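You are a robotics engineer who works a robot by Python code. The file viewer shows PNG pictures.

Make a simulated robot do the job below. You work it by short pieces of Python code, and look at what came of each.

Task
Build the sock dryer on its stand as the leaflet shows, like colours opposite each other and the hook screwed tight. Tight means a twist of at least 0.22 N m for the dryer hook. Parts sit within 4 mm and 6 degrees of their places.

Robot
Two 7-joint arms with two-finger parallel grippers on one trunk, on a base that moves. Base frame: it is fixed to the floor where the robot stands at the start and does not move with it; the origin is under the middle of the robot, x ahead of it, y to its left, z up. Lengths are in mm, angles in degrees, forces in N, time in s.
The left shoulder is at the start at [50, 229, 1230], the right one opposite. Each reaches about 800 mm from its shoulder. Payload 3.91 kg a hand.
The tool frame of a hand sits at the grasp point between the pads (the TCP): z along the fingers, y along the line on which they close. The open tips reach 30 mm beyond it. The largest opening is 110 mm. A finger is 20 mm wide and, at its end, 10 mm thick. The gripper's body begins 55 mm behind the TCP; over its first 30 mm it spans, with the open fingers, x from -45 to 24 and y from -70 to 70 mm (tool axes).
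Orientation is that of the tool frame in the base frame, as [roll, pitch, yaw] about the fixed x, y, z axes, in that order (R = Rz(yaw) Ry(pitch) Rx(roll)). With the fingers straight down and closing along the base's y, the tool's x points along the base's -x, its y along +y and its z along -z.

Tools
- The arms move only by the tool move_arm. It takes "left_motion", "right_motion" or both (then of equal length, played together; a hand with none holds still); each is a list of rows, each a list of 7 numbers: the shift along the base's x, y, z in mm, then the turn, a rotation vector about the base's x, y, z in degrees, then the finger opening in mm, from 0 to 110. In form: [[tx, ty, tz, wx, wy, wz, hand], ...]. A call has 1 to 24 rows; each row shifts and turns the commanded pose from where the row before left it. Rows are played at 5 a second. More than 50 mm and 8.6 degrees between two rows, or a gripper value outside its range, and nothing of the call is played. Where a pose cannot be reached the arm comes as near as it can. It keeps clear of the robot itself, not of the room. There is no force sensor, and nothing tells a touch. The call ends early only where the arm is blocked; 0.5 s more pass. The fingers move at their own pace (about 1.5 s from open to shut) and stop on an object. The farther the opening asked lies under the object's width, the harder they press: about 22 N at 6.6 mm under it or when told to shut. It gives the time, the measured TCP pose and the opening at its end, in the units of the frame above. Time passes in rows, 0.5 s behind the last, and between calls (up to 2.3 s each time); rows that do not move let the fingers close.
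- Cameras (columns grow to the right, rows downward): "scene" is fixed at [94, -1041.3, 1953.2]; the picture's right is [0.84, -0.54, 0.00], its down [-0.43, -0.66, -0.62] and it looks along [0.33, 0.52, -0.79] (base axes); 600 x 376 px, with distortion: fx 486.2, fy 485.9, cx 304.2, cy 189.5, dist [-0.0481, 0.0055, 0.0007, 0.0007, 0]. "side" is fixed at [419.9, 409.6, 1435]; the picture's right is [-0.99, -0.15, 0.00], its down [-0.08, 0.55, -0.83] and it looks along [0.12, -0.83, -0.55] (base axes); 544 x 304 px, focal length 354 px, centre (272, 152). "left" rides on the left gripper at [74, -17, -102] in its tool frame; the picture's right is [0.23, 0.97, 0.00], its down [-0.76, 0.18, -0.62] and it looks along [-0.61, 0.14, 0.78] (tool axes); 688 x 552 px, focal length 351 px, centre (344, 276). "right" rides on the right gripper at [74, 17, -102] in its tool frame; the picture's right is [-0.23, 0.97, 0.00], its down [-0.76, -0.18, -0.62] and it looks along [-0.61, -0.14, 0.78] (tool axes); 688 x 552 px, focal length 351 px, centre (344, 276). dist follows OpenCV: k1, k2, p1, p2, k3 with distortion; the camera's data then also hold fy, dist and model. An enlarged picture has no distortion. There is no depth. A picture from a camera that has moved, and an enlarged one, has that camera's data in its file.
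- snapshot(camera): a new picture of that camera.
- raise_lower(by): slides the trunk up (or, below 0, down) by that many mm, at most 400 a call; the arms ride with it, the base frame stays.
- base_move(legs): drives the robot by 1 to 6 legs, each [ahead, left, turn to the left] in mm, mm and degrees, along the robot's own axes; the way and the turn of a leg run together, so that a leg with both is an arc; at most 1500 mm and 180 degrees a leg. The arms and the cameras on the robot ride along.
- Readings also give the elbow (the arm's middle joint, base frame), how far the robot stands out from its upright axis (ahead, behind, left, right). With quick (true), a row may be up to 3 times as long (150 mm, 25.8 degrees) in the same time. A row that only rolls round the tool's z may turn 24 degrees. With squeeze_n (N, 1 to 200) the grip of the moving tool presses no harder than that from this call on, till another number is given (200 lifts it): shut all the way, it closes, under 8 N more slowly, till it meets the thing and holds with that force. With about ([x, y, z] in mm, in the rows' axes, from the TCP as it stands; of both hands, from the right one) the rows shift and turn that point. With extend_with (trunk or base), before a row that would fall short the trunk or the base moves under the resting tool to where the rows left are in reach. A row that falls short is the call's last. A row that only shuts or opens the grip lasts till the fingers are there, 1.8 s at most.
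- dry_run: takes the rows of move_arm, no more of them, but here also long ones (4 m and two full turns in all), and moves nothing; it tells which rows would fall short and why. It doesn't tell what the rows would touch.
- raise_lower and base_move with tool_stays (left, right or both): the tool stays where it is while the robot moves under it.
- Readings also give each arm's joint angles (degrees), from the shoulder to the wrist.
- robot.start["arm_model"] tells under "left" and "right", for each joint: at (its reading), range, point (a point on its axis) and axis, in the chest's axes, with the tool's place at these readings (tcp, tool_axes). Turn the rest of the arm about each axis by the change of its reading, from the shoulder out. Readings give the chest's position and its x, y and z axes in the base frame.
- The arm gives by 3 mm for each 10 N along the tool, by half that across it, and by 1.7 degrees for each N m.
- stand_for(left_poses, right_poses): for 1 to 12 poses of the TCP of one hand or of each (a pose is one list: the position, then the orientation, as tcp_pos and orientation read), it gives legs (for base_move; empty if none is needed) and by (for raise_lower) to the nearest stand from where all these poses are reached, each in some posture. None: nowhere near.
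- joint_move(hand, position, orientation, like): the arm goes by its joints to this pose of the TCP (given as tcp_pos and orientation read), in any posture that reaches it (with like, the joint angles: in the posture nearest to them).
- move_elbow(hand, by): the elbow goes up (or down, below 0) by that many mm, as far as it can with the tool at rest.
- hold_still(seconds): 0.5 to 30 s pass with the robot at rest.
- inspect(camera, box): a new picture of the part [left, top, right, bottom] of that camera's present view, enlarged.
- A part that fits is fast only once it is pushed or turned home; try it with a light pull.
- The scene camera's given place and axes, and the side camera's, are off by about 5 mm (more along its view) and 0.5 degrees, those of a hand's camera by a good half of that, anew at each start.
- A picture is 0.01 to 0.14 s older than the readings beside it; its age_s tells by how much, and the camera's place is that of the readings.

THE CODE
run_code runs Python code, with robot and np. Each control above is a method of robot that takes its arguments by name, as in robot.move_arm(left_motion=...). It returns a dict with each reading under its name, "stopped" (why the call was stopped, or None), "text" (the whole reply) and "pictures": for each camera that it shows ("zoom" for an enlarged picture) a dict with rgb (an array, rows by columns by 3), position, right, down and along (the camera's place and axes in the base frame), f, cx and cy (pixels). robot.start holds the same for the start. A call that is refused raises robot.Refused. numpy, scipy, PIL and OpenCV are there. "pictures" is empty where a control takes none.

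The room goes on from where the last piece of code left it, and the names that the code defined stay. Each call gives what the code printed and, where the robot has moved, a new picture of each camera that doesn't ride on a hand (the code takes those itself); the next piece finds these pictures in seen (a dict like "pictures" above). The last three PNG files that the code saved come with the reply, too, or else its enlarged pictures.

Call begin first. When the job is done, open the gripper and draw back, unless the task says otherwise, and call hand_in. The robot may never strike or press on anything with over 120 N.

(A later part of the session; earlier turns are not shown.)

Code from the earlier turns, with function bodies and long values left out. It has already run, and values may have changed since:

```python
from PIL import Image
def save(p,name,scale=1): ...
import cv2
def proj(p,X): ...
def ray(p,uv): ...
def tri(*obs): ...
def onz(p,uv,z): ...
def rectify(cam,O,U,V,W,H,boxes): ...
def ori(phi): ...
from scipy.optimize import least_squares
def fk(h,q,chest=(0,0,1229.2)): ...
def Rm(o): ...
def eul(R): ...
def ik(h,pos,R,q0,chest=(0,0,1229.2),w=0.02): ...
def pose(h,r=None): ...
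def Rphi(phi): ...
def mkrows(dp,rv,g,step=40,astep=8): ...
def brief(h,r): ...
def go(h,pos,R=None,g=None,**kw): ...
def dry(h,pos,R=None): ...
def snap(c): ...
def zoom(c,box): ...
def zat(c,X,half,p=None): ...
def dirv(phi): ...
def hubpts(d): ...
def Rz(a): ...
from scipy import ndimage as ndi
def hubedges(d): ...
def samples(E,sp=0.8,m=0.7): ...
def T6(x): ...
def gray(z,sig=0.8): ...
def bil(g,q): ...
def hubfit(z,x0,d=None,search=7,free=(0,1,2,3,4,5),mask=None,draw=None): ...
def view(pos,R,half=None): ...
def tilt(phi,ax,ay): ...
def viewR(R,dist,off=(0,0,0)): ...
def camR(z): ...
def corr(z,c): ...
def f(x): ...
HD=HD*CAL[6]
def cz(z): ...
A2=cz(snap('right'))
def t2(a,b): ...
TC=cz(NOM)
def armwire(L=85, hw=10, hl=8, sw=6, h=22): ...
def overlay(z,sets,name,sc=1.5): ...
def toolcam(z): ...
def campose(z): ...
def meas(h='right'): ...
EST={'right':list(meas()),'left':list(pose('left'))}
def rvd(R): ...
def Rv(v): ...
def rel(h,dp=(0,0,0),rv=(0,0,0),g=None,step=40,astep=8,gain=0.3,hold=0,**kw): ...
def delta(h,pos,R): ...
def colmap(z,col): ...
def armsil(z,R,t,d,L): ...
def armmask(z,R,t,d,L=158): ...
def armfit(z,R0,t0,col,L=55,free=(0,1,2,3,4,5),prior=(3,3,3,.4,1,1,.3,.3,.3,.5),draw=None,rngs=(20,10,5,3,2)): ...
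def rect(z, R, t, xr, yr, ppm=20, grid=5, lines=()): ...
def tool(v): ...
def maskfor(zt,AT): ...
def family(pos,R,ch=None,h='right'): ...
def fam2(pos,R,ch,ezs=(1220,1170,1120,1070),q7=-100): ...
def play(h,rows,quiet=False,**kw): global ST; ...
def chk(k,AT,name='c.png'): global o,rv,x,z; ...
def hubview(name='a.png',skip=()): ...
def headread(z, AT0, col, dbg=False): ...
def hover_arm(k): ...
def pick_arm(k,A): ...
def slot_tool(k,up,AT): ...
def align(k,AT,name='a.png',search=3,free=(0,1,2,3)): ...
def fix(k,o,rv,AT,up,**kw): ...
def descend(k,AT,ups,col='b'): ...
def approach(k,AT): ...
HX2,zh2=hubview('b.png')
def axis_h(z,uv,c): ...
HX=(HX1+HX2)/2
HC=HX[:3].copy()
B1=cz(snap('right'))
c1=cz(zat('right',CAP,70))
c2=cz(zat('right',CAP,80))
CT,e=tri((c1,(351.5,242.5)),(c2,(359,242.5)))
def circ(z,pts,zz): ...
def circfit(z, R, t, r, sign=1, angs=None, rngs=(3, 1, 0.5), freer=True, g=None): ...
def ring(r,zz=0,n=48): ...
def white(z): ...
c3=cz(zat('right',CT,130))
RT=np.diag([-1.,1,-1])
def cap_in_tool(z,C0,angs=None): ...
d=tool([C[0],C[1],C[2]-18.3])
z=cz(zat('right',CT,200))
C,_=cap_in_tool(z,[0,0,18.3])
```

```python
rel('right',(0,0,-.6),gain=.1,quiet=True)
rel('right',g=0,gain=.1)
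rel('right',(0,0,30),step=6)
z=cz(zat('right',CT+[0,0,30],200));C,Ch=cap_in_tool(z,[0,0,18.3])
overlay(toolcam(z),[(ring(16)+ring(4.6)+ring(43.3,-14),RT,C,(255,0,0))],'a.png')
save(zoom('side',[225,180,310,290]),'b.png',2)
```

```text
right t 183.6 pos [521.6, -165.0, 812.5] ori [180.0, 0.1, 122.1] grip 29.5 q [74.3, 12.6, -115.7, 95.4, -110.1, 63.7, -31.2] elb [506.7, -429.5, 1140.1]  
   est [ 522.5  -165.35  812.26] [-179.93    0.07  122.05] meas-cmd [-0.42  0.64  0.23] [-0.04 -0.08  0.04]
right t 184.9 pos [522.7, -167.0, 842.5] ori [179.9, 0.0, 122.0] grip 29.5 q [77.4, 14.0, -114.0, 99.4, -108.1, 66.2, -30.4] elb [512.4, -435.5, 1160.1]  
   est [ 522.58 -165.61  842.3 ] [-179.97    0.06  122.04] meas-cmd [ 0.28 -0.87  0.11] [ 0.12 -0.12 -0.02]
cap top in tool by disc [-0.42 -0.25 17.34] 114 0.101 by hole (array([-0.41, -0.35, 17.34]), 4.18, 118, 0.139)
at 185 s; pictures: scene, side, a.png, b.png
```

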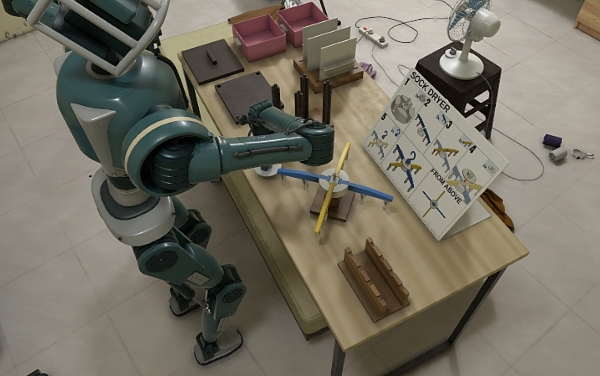

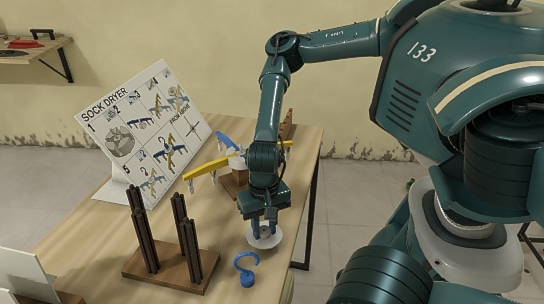

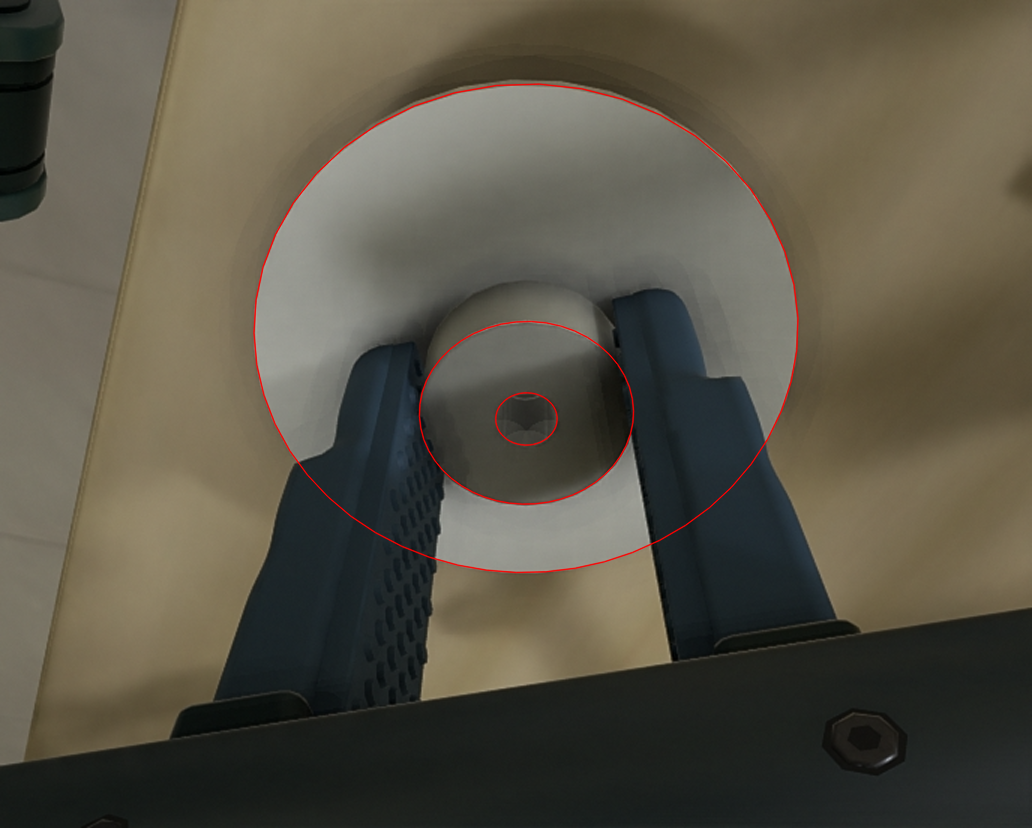

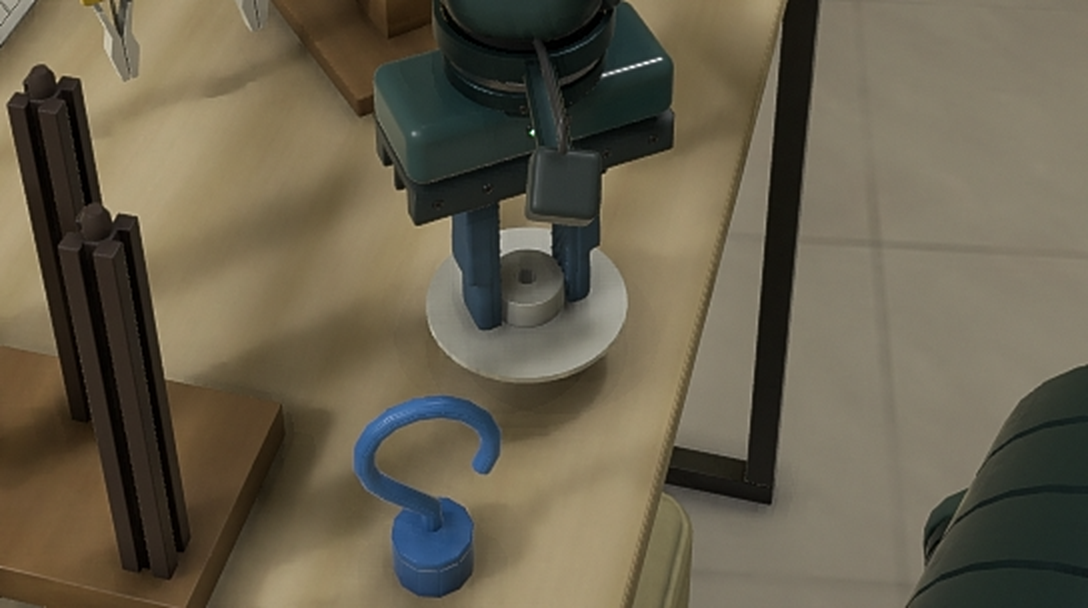

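```python
CI=np.array([-0.4,-0.3,17.5]);HA=HX[3]
go('right',(CT[0],CT[1],990),Rphi(-58),step=25)
go('right',HC+dirv(HA)*52+[0,0,97],Rphi(HA),step=30)
go('right',HC+dirv(HA)*52+[0,0,73],Rphi(HA),step=8)
def estcam(z):
    p,R=EST['right'];z=dict(z);Rc=R@camR(TC);z['right'],z['down'],z['along']=Rc.T;z['position']=p+R@TC['position'];return z
def capmask(zt):
    M=np.zeros(zt['rgb'].shape[:2],np.uint8)
    q=proj(zt,[a+CI+[0,0,zz] for zz in (14,18) for a,b in ring(43.5)]);cv2.fillConvexPoly(M,cv2.convexHull(np.round(q).astype(np.int32)),1)
    return cv2.dilate(M,np.ones((13,13),np.uint8))==0
z=estcam(zat('right',HC,150))
x,info,_=hubfit(z,HX,search=3,free=(0,1,2,3),mask=capmask(toolcam(z)),draw='a.png');print(x,info)
save(zoom('side',[195,110,285,200]),'b.png',2)
```

```text
right t 186.6 pos [521.3, -164.0, 988.7] ori [180.0, 0.0, 122.0] grip 29.5 q [91.8, 18.2, -101.8, 110.8, -92.5, 79.0, -29.5] elb [516.4, -458.6, 1238.7]  
   est [ 522.5  -165.03  989.67] [179.99   0.03 122.01] meas-cmd [-0.85  0.45 -1.09] [-0.06 -0.09  0.04]
right t 189.0 pos [654.8, -417.5, 989.7] ori [179.9, 0.0, 129.4] grip 29.5 q [93.1, 50.2, -104.2, 94.5, -89.1, 78.0, -85.7] elb [426.0, -606.8, 1244.2]  
   est [ 654.39 -417.98  989.58] [179.97   0.02 129.45] meas-cmd [-0.35  0.25 -0.42] [-0.   -0.12 -0.08]
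right t 189.9 pos [655.3, -416.6, 965.6] ori [179.9, 0.1, 129.4] grip 29.5 q [90.5, 49.5, -104.9, 93.5, -90.8, 75.4, -85.5] elb [432.7, -606.8, 1232.6]  
   est [ 654.51 -417.63  965.79] [179.97   0.04 129.48] meas-cmd [0.03 1.41 0.3 ] [-0.04 -0.18  0.02]
[ 621.26 -378.41  892.9   -50.68    0.      0.  ] {'n': 308, 'tot': 444, 'rms': 0.3}
at 190 s; pictures: scene, side, a.png, b.png
```

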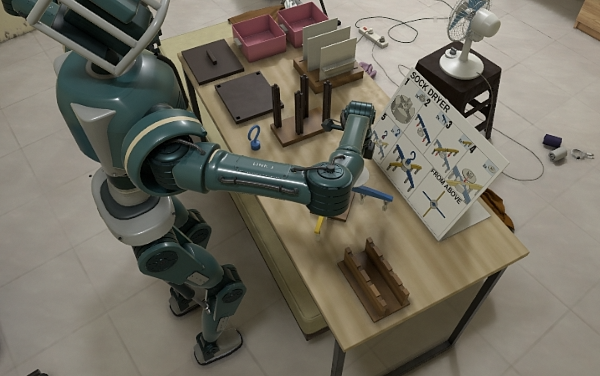

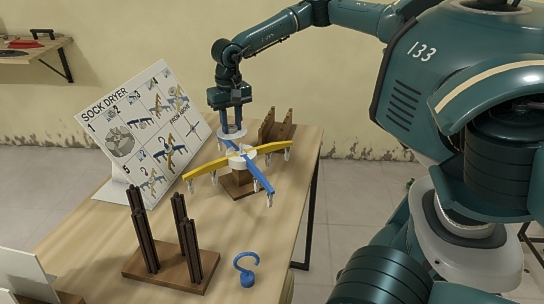

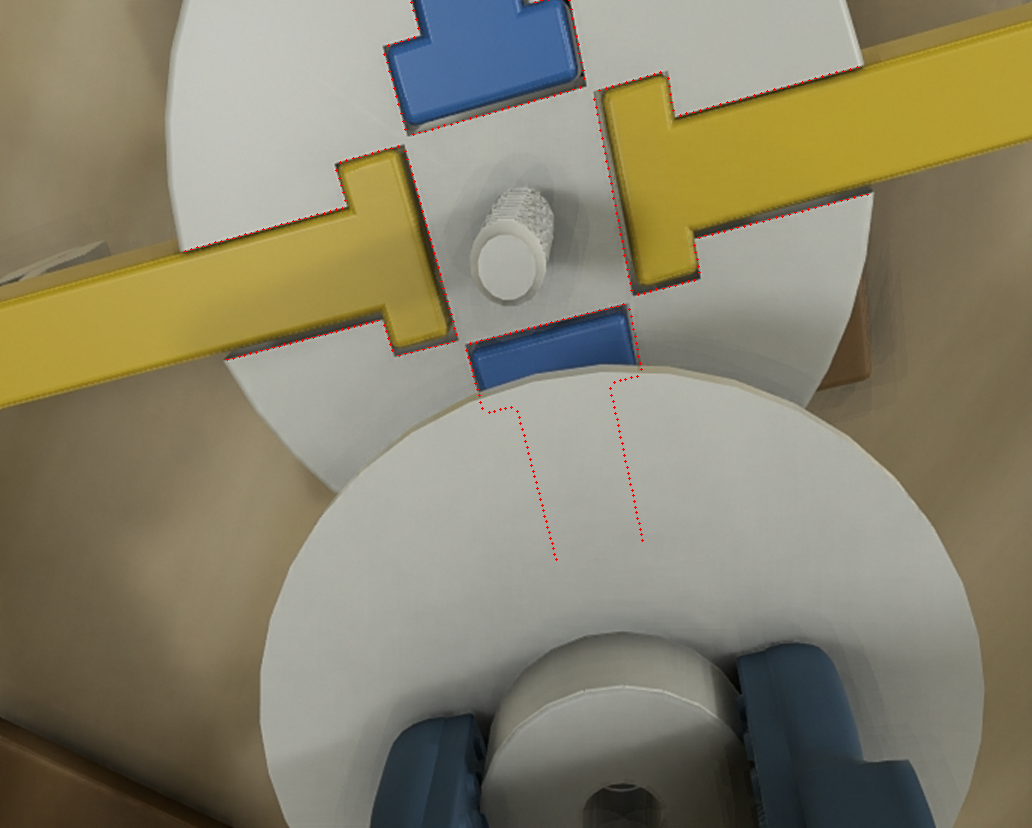

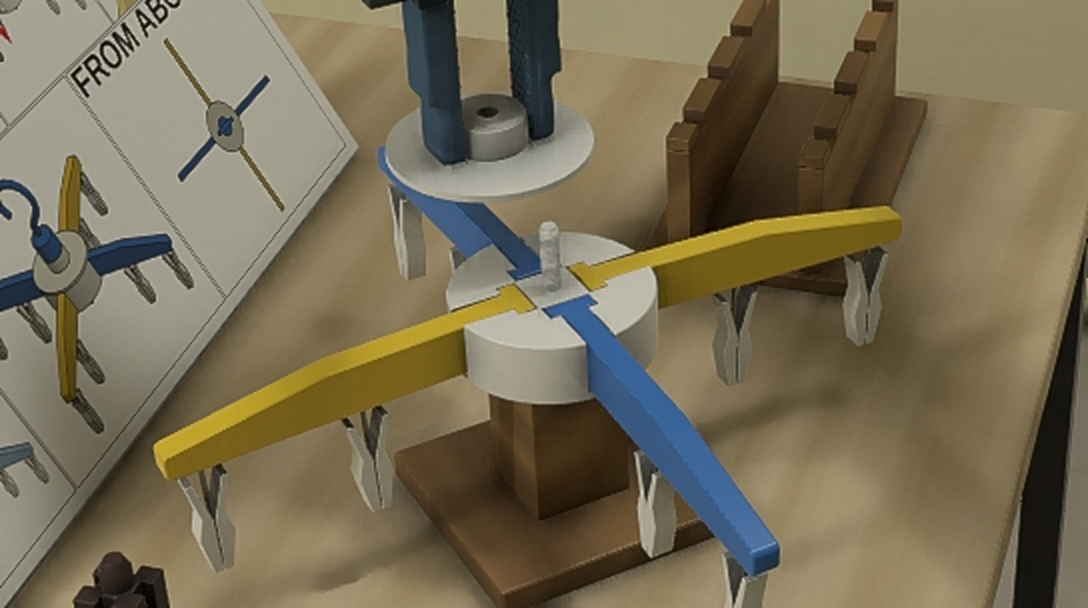

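```python
HL=x.copy()
def over(gap,CI=CI): 
    return HL[:3]+[0,0,30+gap]-Rphi(HA)@(CI+[0,0,17.5])
d=over(8)-EST['right'][0];rel('right',d,step=10,gain=0,hold=1)
rel('right',(0,0,-4),step=2,gain=0,hold=1)
def rimcheck(name='a.png'):
    z=estcam(zat('right',HC-dirv(HA)*30,130))
    Rr=HD[0]/np.cos(np.arcsin(HD[1]/42.67))
    Ee=ring(42.67)+[(Rz(180)@np.array([20,s_*6.35,0]),Rz(180)@np.array([42.2,s_*6.35,0])) for s_ in(1,-1)]
    im=rect(z,Rz(HA),HL[:3],(-52,-20),(-35,35),16,lines=[(Ee,(255,0,0))])
    im2=rect(z,Rz(HA),HL[:3],(-52,-20),(-35,35),16)
    Image.fromarray(np.vstack([im,im2])).save(name);return z
z=rimcheck()
save(zoom('side',[215,120,265,170]),'b.png',2)
```

```text
right t 191.6 pos [621.4, -378.6, 965.8] ori [-179.8, -0.3, 129.5] grip 29.5 q [91.2, 48.5, -106.2, 102.0, -92.2, 74.9, -76.0] elb [433.0, -602.0, 1234.9]  
   est [ 621.24 -377.91  965.9 ] [179.97   0.04 129.48] meas-cmd [ 0.04 -1.25 -0.24] [ 0.15  0.29 -0.  ]
right t 192.3 pos [620.9, -378.9, 962.8] ori [179.9, -0.2, 129.5] grip 29.5 q [90.8, 48.4, -106.4, 101.8, -92.5, 74.5, -76.0] elb [435.8, -602.4, 1232.9]  
   est [ 621.24 -377.91  961.9 ] [179.97   0.04 129.48] meas-cmd [ 0.54 -1.23  0.66] [0.16 0.16 0.01]
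at 192 s; pictures: scene, side, a.png, b.png
```

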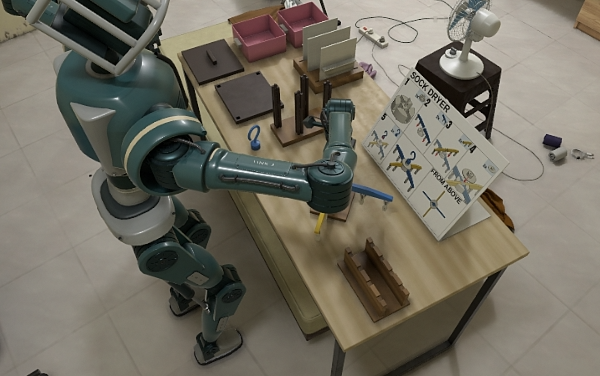

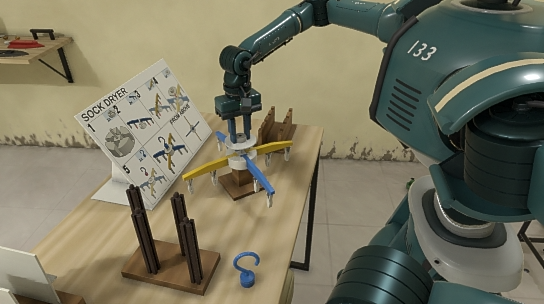

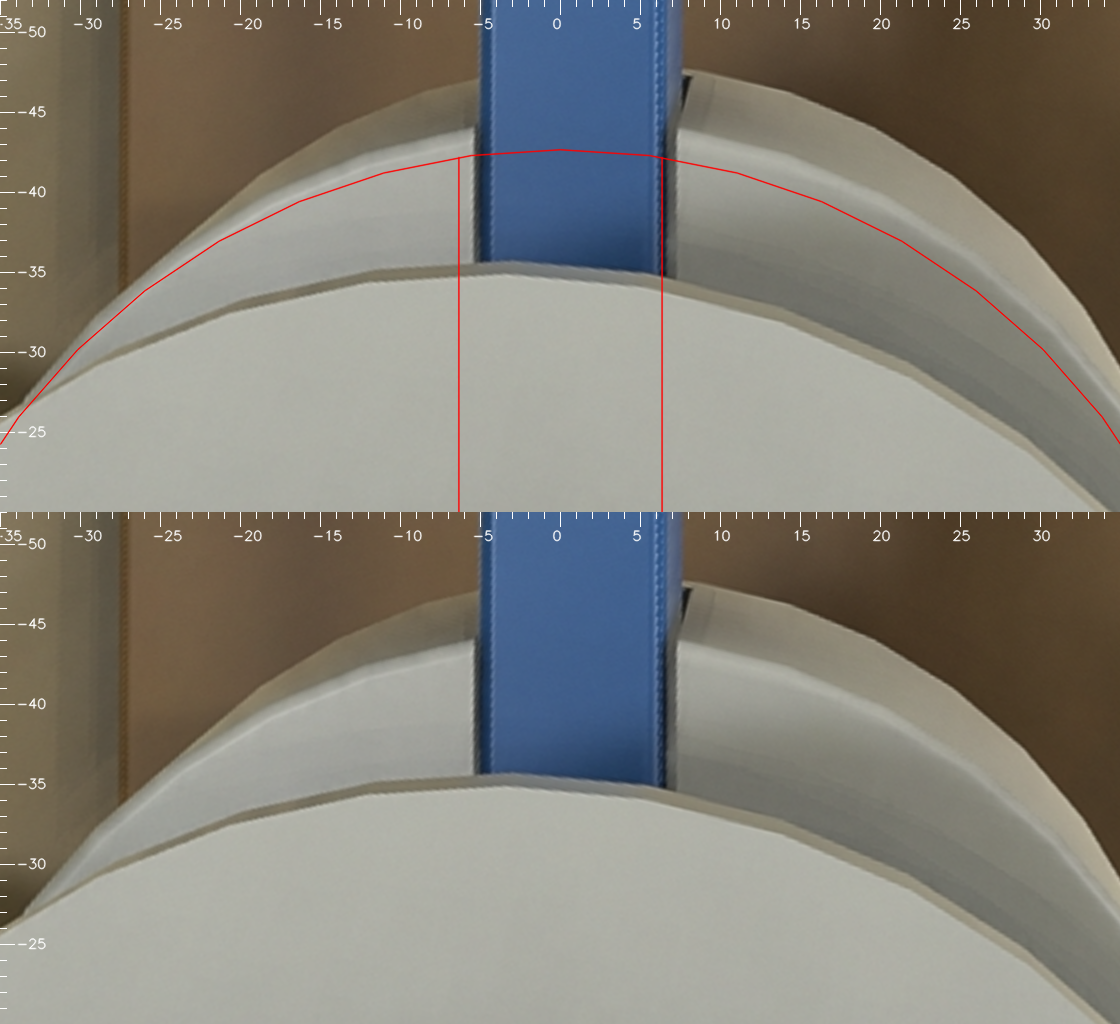

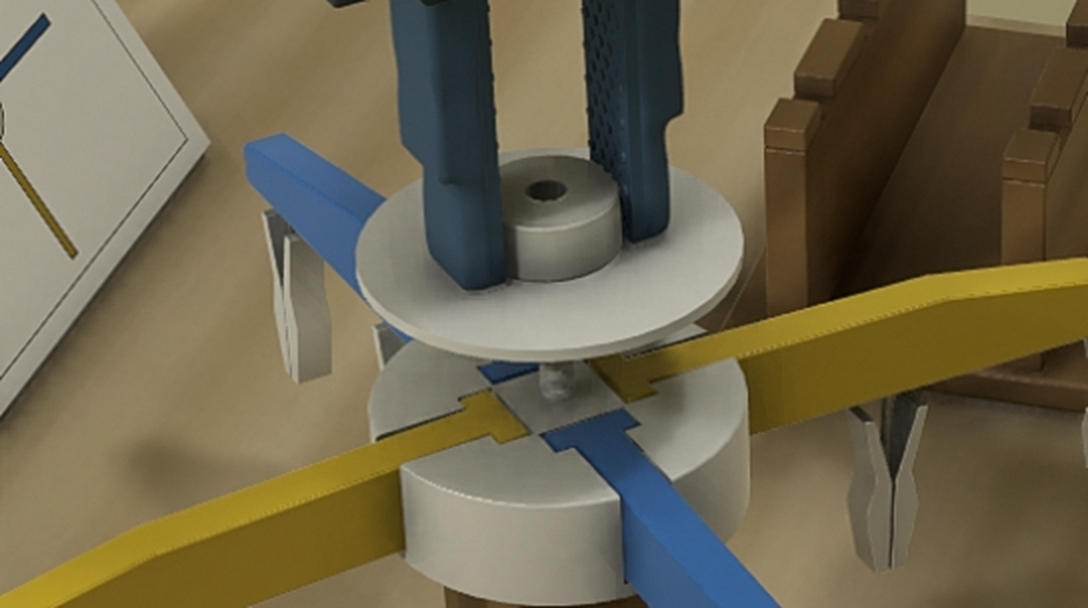

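```python
Ee=ring(42.67)+[(Rz(180)@np.array([20,s_*6.35,0]),Rz(180)@np.array([42.2,s_*6.35,0])) for s_ in(1,-1)]
im=rect(zh2,T6(HX2),HX2[:3],(-52,-20),(-35,35),16,lines=[(Ee,(255,0,0))]);Image.fromarray(im).save('a.png')
```

```text
at 192 s; pictures: a.png
```

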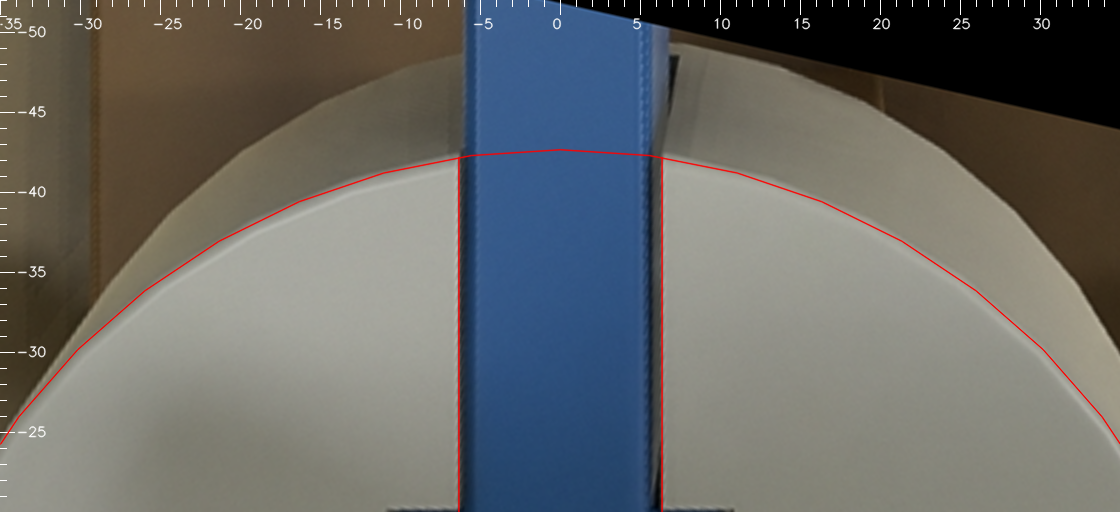

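```python
d=Rz(HA)@np.array([-1.6,.85,0]);HL[:3]+=d
rel('right',d+[0,0,-1],step=2,gain=0,hold=1)
z=rimcheck()
```

```text
right t 193.0 pos [621.8, -377.9, 961.7] ori [179.9, -0.2, 129.5] grip 29.5 q [90.6, 48.1, -106.4, 101.8, -92.7, 74.3, -75.7] elb [438.5, -598.5, 1234.4]  
   est [ 620.88 -376.14  960.9 ] [179.97   0.04 129.48] meas-cmd [ 1.54 -1.21  0.1 ] [ 0.14  0.12 -0.01]
at 193 s; pictures: scene, side, a.png
```

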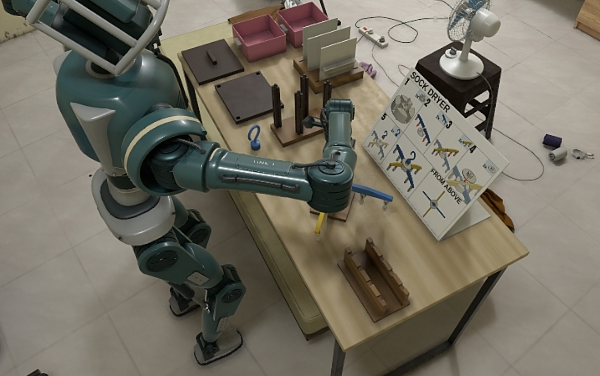

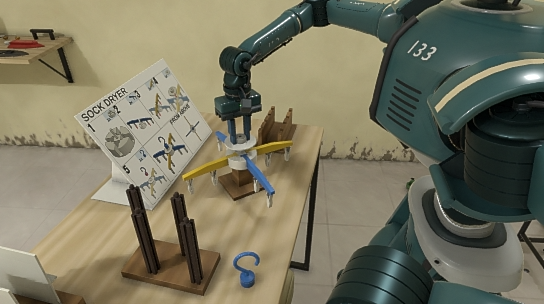

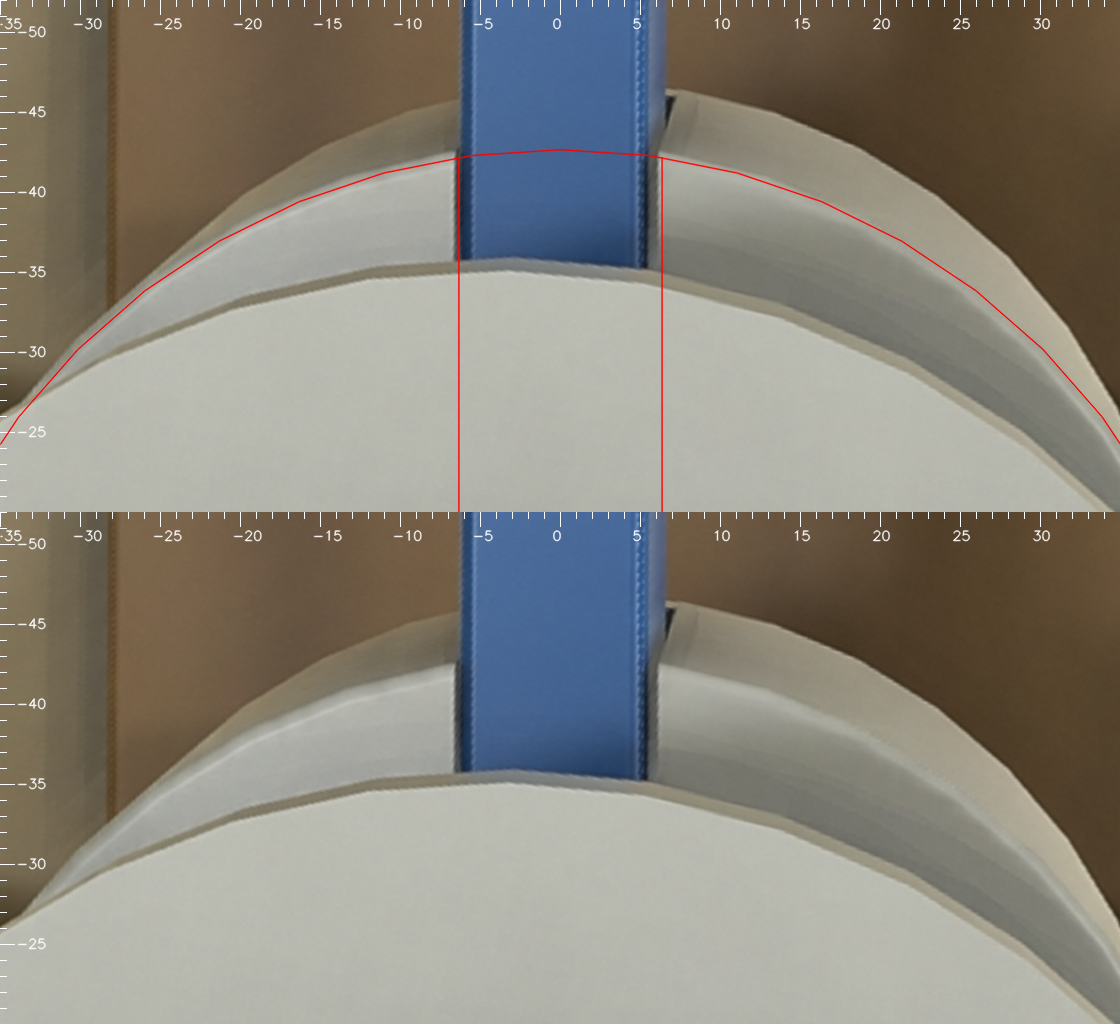

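```python
d=Rz(HA)@np.array([-.25,-.15,0]);HL[:3]+=d
rel('right',d+[0,0,-9],step=1.2,gain=0,hold=1)
z=cz(zat('right',EST['right'][0]-[0,0,18],200));C,Ch=cap_in_tool(z,CI)
overlay(toolcam(z),[(ring(16)+ring(4.6)+ring(43.3,-14),RT,CI,(255,0,0))],'a.png')
save(zoom('side',[215,120,265,170]),'b.png',2)
```

```text
right t 195.0 pos [620.7, -376.5, 950.5] ori [179.9, -0.2, 129.5] grip 29.5 q [89.6, 48.0, -106.8, 101.5, -93.6, 73.4, -75.6] elb [432.7, -599.7, 1229.6]  
   est [ 620.6  -376.04  951.9 ] [179.97   0.04 129.48] meas-cmd [ 0.13 -0.63 -0.64] [ 0.18  0.11 -0.01]
cap top in tool by disc [-0.64 -0.4  17.53] 107 0.077 by hole (array([-0.6 , -0.47, 17.53]), 4.42, 120, 0.128)
at 195 s; pictures: scene, side, a.png, b.png
```

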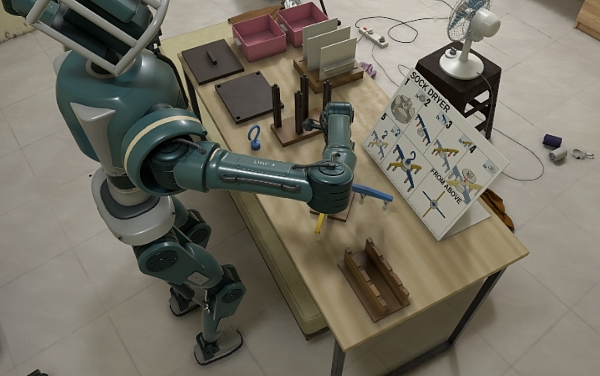

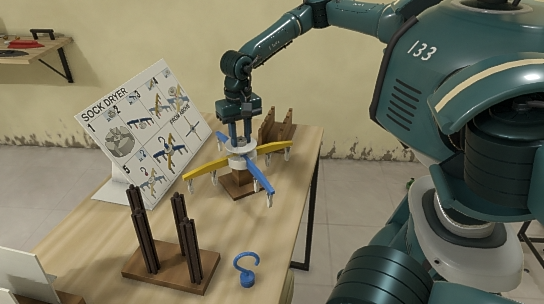

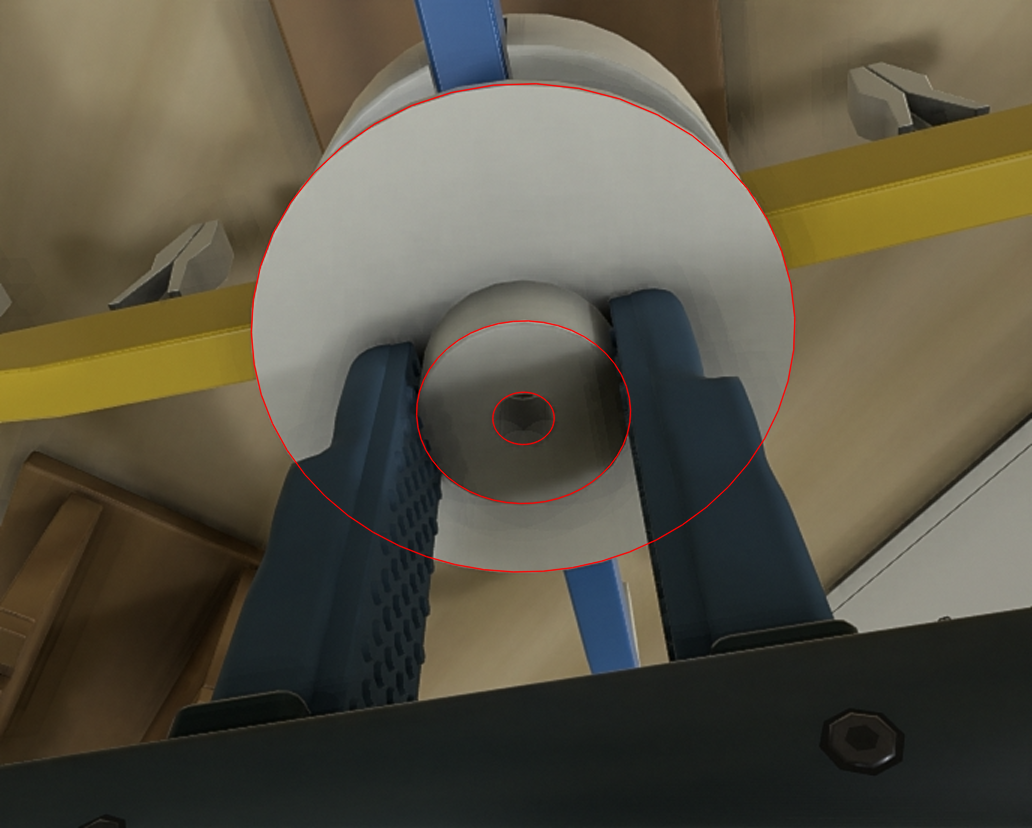

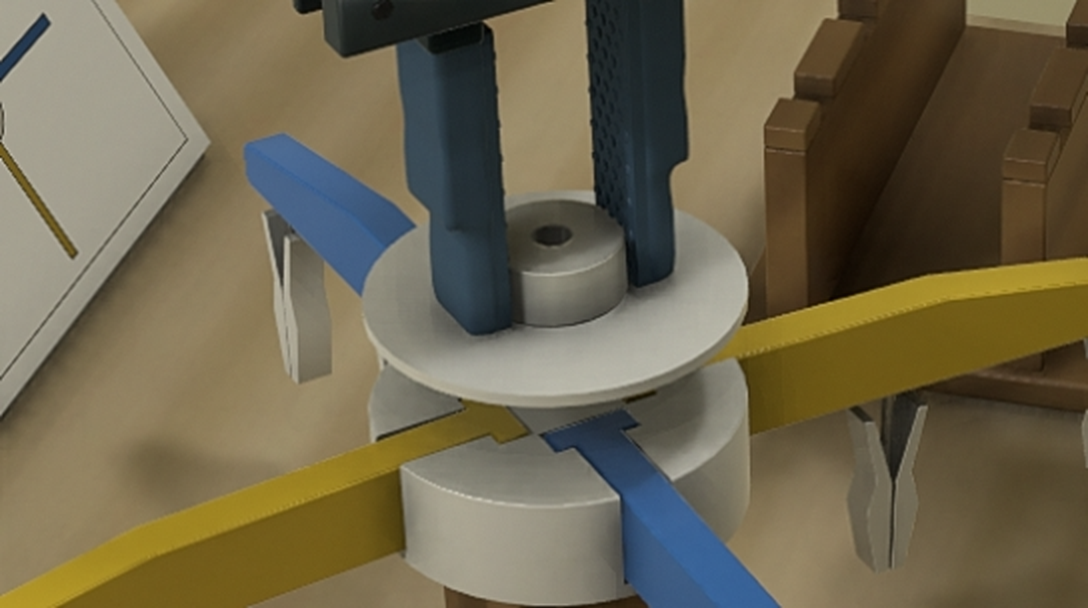

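```python
rel('right',(0,0,-12),step=1.5,gain=0,hold=1)
z=cz(zat('right',EST['right'][0]-[0,0,18],200));C,Ch=cap_in_tool(z,CI)
rel('right',(0,0,-10),step=1.5,gain=0,hold=1)
z=cz(zat('right',EST['right'][0]-[0,0,18],200));C,Ch=cap_in_tool(z,CI)
overlay(toolcam(z),[(ring(16)+ring(4.6)+ring(43.3,-14),RT,CI,(255,0,0))],'a.png')
save(zoom('side',[215,120,265,170]),'b.png',2)
```

```text
right t 196.8 pos [621.0, -376.5, 939.6] ori [-180.0, -0.2, 129.5] grip 29.5 q [88.3, 47.4, -107.2, 100.7, -94.5, 72.2, -75.5] elb [439.5, -595.5, 1226.1]  
   est [ 620.6  -376.04  939.9 ] [179.97   0.04 129.48] meas-cmd [ 0.59 -0.52 -0.09] [0.14 0.17 0.03]
cap top in tool by disc [-0.63 -0.34 17.56] 110 0.098 by hole (array([-0.74, -0.36, 17.56]), 4.55, 120, 0.045)
right t 198.5 pos [620.5, -376.3, 930.6] ori [-180.0, -0.1, 129.5] grip 29.5 q [87.2, 46.9, -107.5, 99.9, -95.3, 71.2, -75.5] elb [442.2, -593.1, 1219.6]  
   est [ 620.6  -376.04  929.9 ] [179.97   0.04 129.48] meas-cmd [ 0.12 -0.96  0.2 ] [0.06 0.15 0.03]
cap top in tool by disc [-0.58 -0.38 17.53] 105 0.086 by hole (array([-0.54, -0.54, 17.53]), 4.42, 96, 0.152)
at 199 s; pictures: scene, side, a.png, b.png
```

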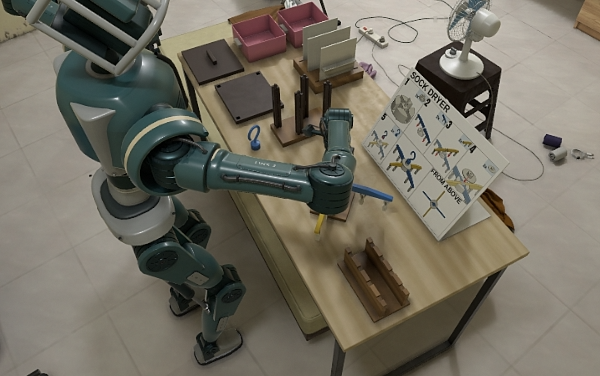

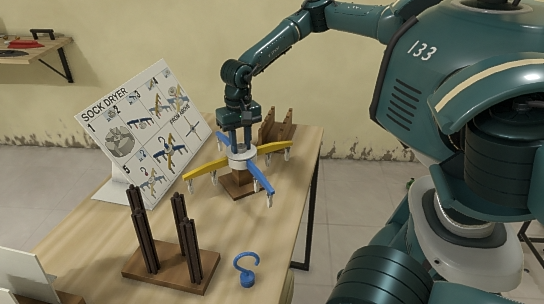

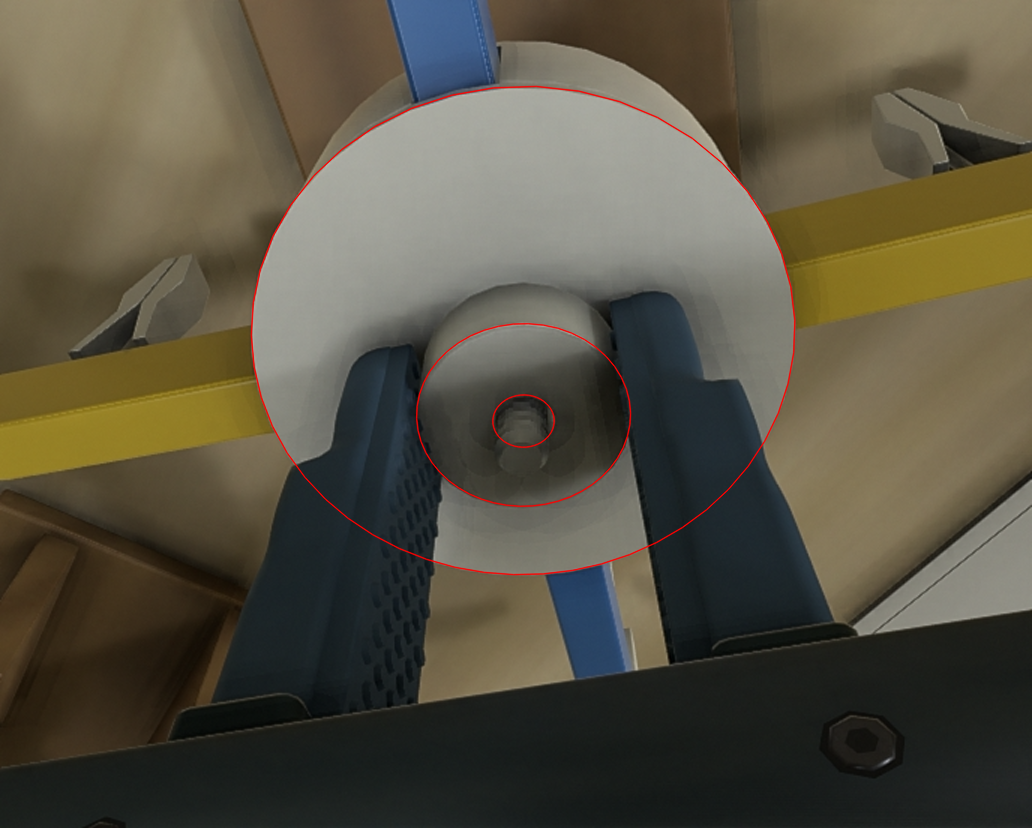

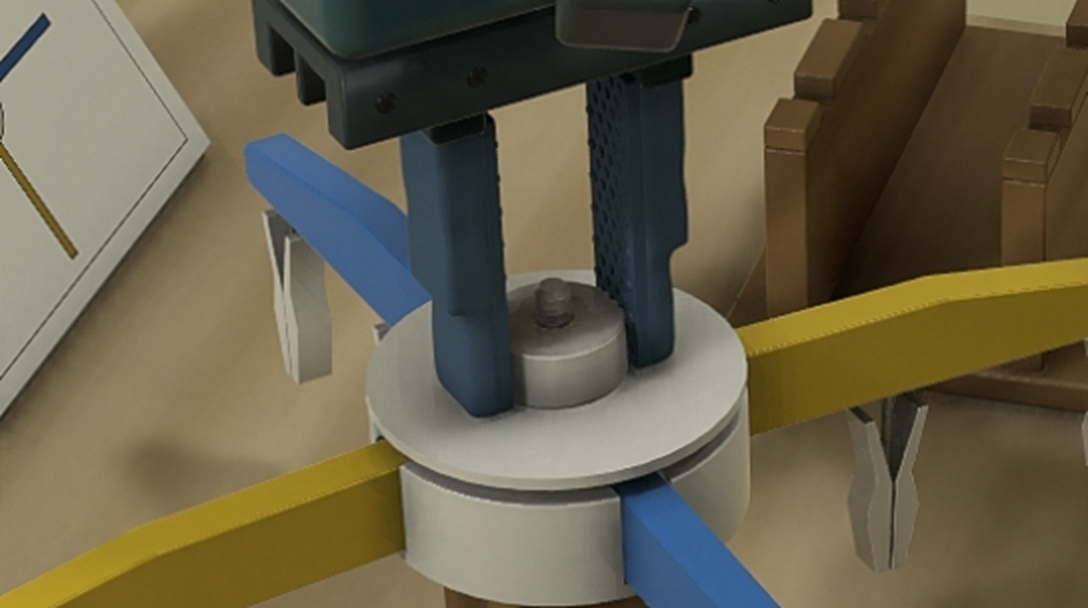

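```python
rel('right',(0,0,-4.3),step=1.0,gain=0,hold=1)
z=cz(zat('right',EST['right'][0]-[0,0,18],200));C,Ch=cap_in_tool(z,CI)
s1=zoom('side',[215,125,265,175])
rel('right',g=56,gain=0,hold=1)
rel('right',(0,0,50),step=10,gain=.3)
s2=zoom('side',[215,125,265,175])
z=cz(zat('right',HC+[0,0,17],140));C,Ch=cap_in_tool(z,[0,0,66.5]);zc1=z
overlay(toolcam(z),[(ring(16)+ring(43.3,-14),RT,C,(255,0,0))],'a.png');print(EST['right'][0]+tool(C))
Image.fromarray(np.vstack([s1['rgb'],s2['rgb']])).resize((1088,1216),Image.LANCZOS).save('b.png')
```

```text
right t 199.9 pos [621.9, -376.0, 927.6] ori [179.9, -0.1, 129.5] grip 29.5 q [86.8, 46.8, -107.6, 99.7, -95.7, 70.8, -75.5] elb [439.8, -594.0, 1215.5]  
   est [ 620.6  -376.04  925.6 ] [179.97   0.04 129.48] meas-cmd [ 1.49 -0.35  1.29] [ 0.08  0.07 -0.01]
cap top in tool by disc [-0.57 -0.36 17.5 ] 103 0.083 by hole (array([-0.22, -0.42, 17.5 ]), 4.19, 104, 0.084)
right t 200.9 pos [621.8, -375.8, 927.2] ori [179.9, -0.1, 129.5] grip 55.2 q [86.7, 46.8, -107.6, 99.7, -95.7, 70.7, -75.5] elb [439.8, -594.0, 1215.5]  
   est [ 620.6  -376.04  925.6 ] [179.97   0.04 129.48] meas-cmd [ 1.45 -0.12  0.87] [ 0.09  0.07 -0.01]
right t 202.3 pos [621.1, -376.4, 976.6] ori [179.9, -0.1, 129.5] grip 55.4 q [91.9, 48.8, -104.6, 102.8, -91.6, 76.9, -75.6] elb [433.9, -602.5, 1233.2]  
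   est [ 620.8  -376.28  975.76] [179.95   0.   129.46] meas-cmd [ 0.66 -0.81  0.52] [ 0.14  0.06 -0.06]
cap top in tool by disc [-0.94 -1.02 65.92] 107 0.047 by hole (array([-0.52, -0.67, 65.92]), 4.15, 95, 0.092)
[ 620.66 -377.62  909.83]
at 202 s; pictures: scene, side, a.png, b.png
```

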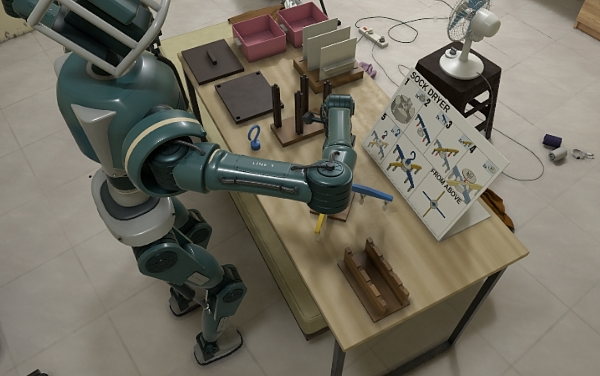

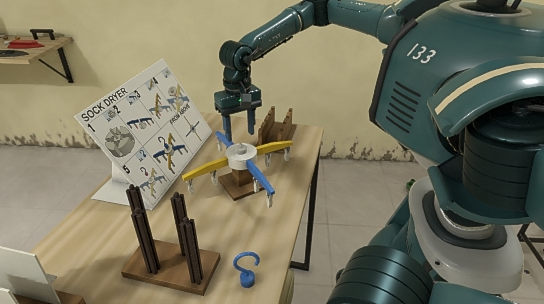

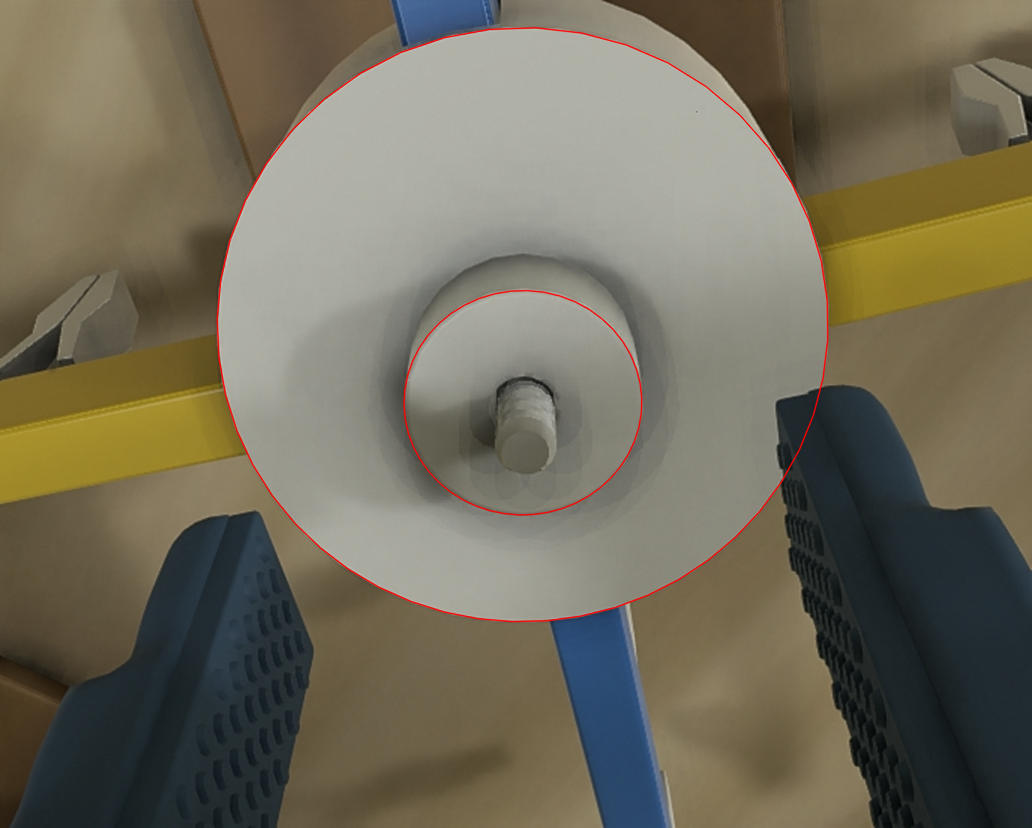

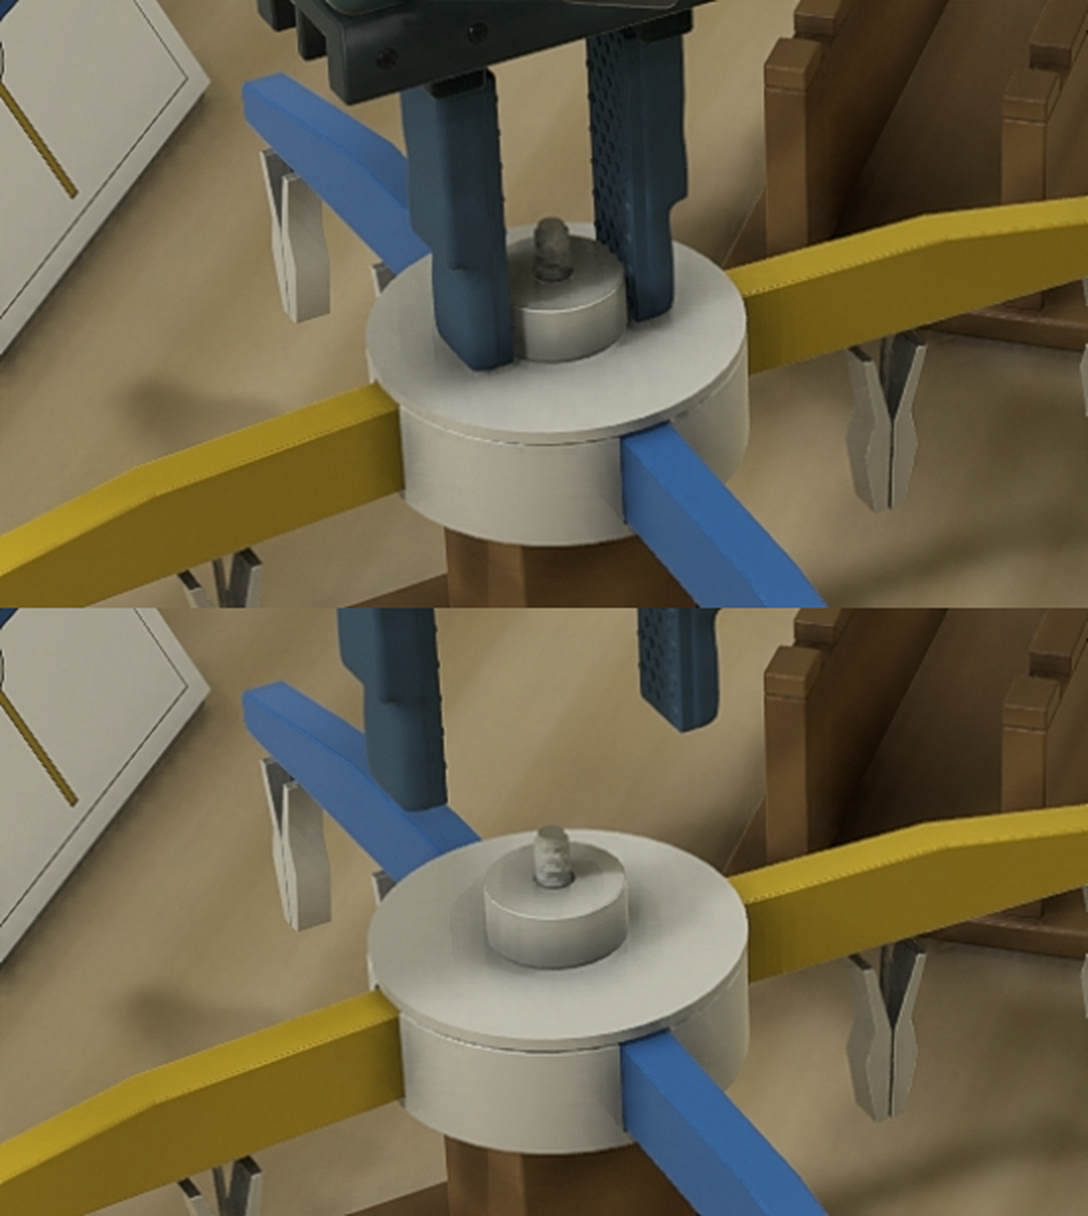

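```python
CAPW=EST['right'][0]+tool(C)
go('right',(500,-200,975),Rphi(0),g=70)
go('right',(495,-135,925),Rphi(20),g=90,step=25)
h2=cz(zat('right',[535,-60,825],95));save(h2,'a.png',1.5)
go('right',(495,-100,945),Rphi(-10),g=90,step=25)
go('right',(500,-10,925),Rphi(-40),g=90,step=25)
h3=cz(zat('right',[535,-60,825],95));save(h3,'b.png',1.5)
save(snap('right'),'c.png',1.2)
```

```text
right t 204.1 pos [498.4, -199.7, 974.8] ori [-179.7, 0.0, -179.9] grip 69.4 q [90.4, 24.6, -103.9, 119.2, -96.5, 78.1, -85.1] elb [505.3, -491.0, 1232.9]  
   est [ 499.41 -199.67  975.01] [-179.92    0.01 -179.94] meas-cmd [-1.97  1.1   0.04] [-0.26 -0.05  0.2 ]
right t 205.4 pos [493.9, -135.6, 925.0] ori [-179.7, -0.1, -159.8] grip 89.7 q [84.6, 11.2, -107.3, 108.3, -101.0, 74.7, -100.9] elb [520.8, -422.1, 1197.4]  
   est [ 494.44 -135.15  924.87] [-179.93   -0.04 -159.92] meas-cmd [-1.88 -0.51 -0.42] [-0.26  0.04  0.26]
right t 206.7 pos [495.8, -99.9, 944.6] ori [179.9, 0.2, 170.0] grip 89.7 q [84.7, 5.9, -103.4, 104.0, -98.7, 77.6, -70.5] elb [523.2, -391.2, 1201.4]  
   est [ 495.32 -100.06  944.99] [179.96   0.03 170.  ] meas-cmd [ 1.07 -0.21 -0.04] [ 0.13 -0.11  0.01]
right t 208.0 pos [502.1, -10.7, 925.0] ori [-179.9, 0.0, 139.6] grip 89.7 q [79.6, -10.5, -102.0, 83.3, -99.1, 78.9, -44.1] elb [511.3, -305.3, 1177.9]  
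   est [500.6  -10.16 924.91] [-179.96    0.    139.9 ] meas-cmd [ 2.   -0.52 -0.31] [-0.11  0.08 -0.34]
at 208 s; pictures: scene, side, a.png, b.png, c.png
```

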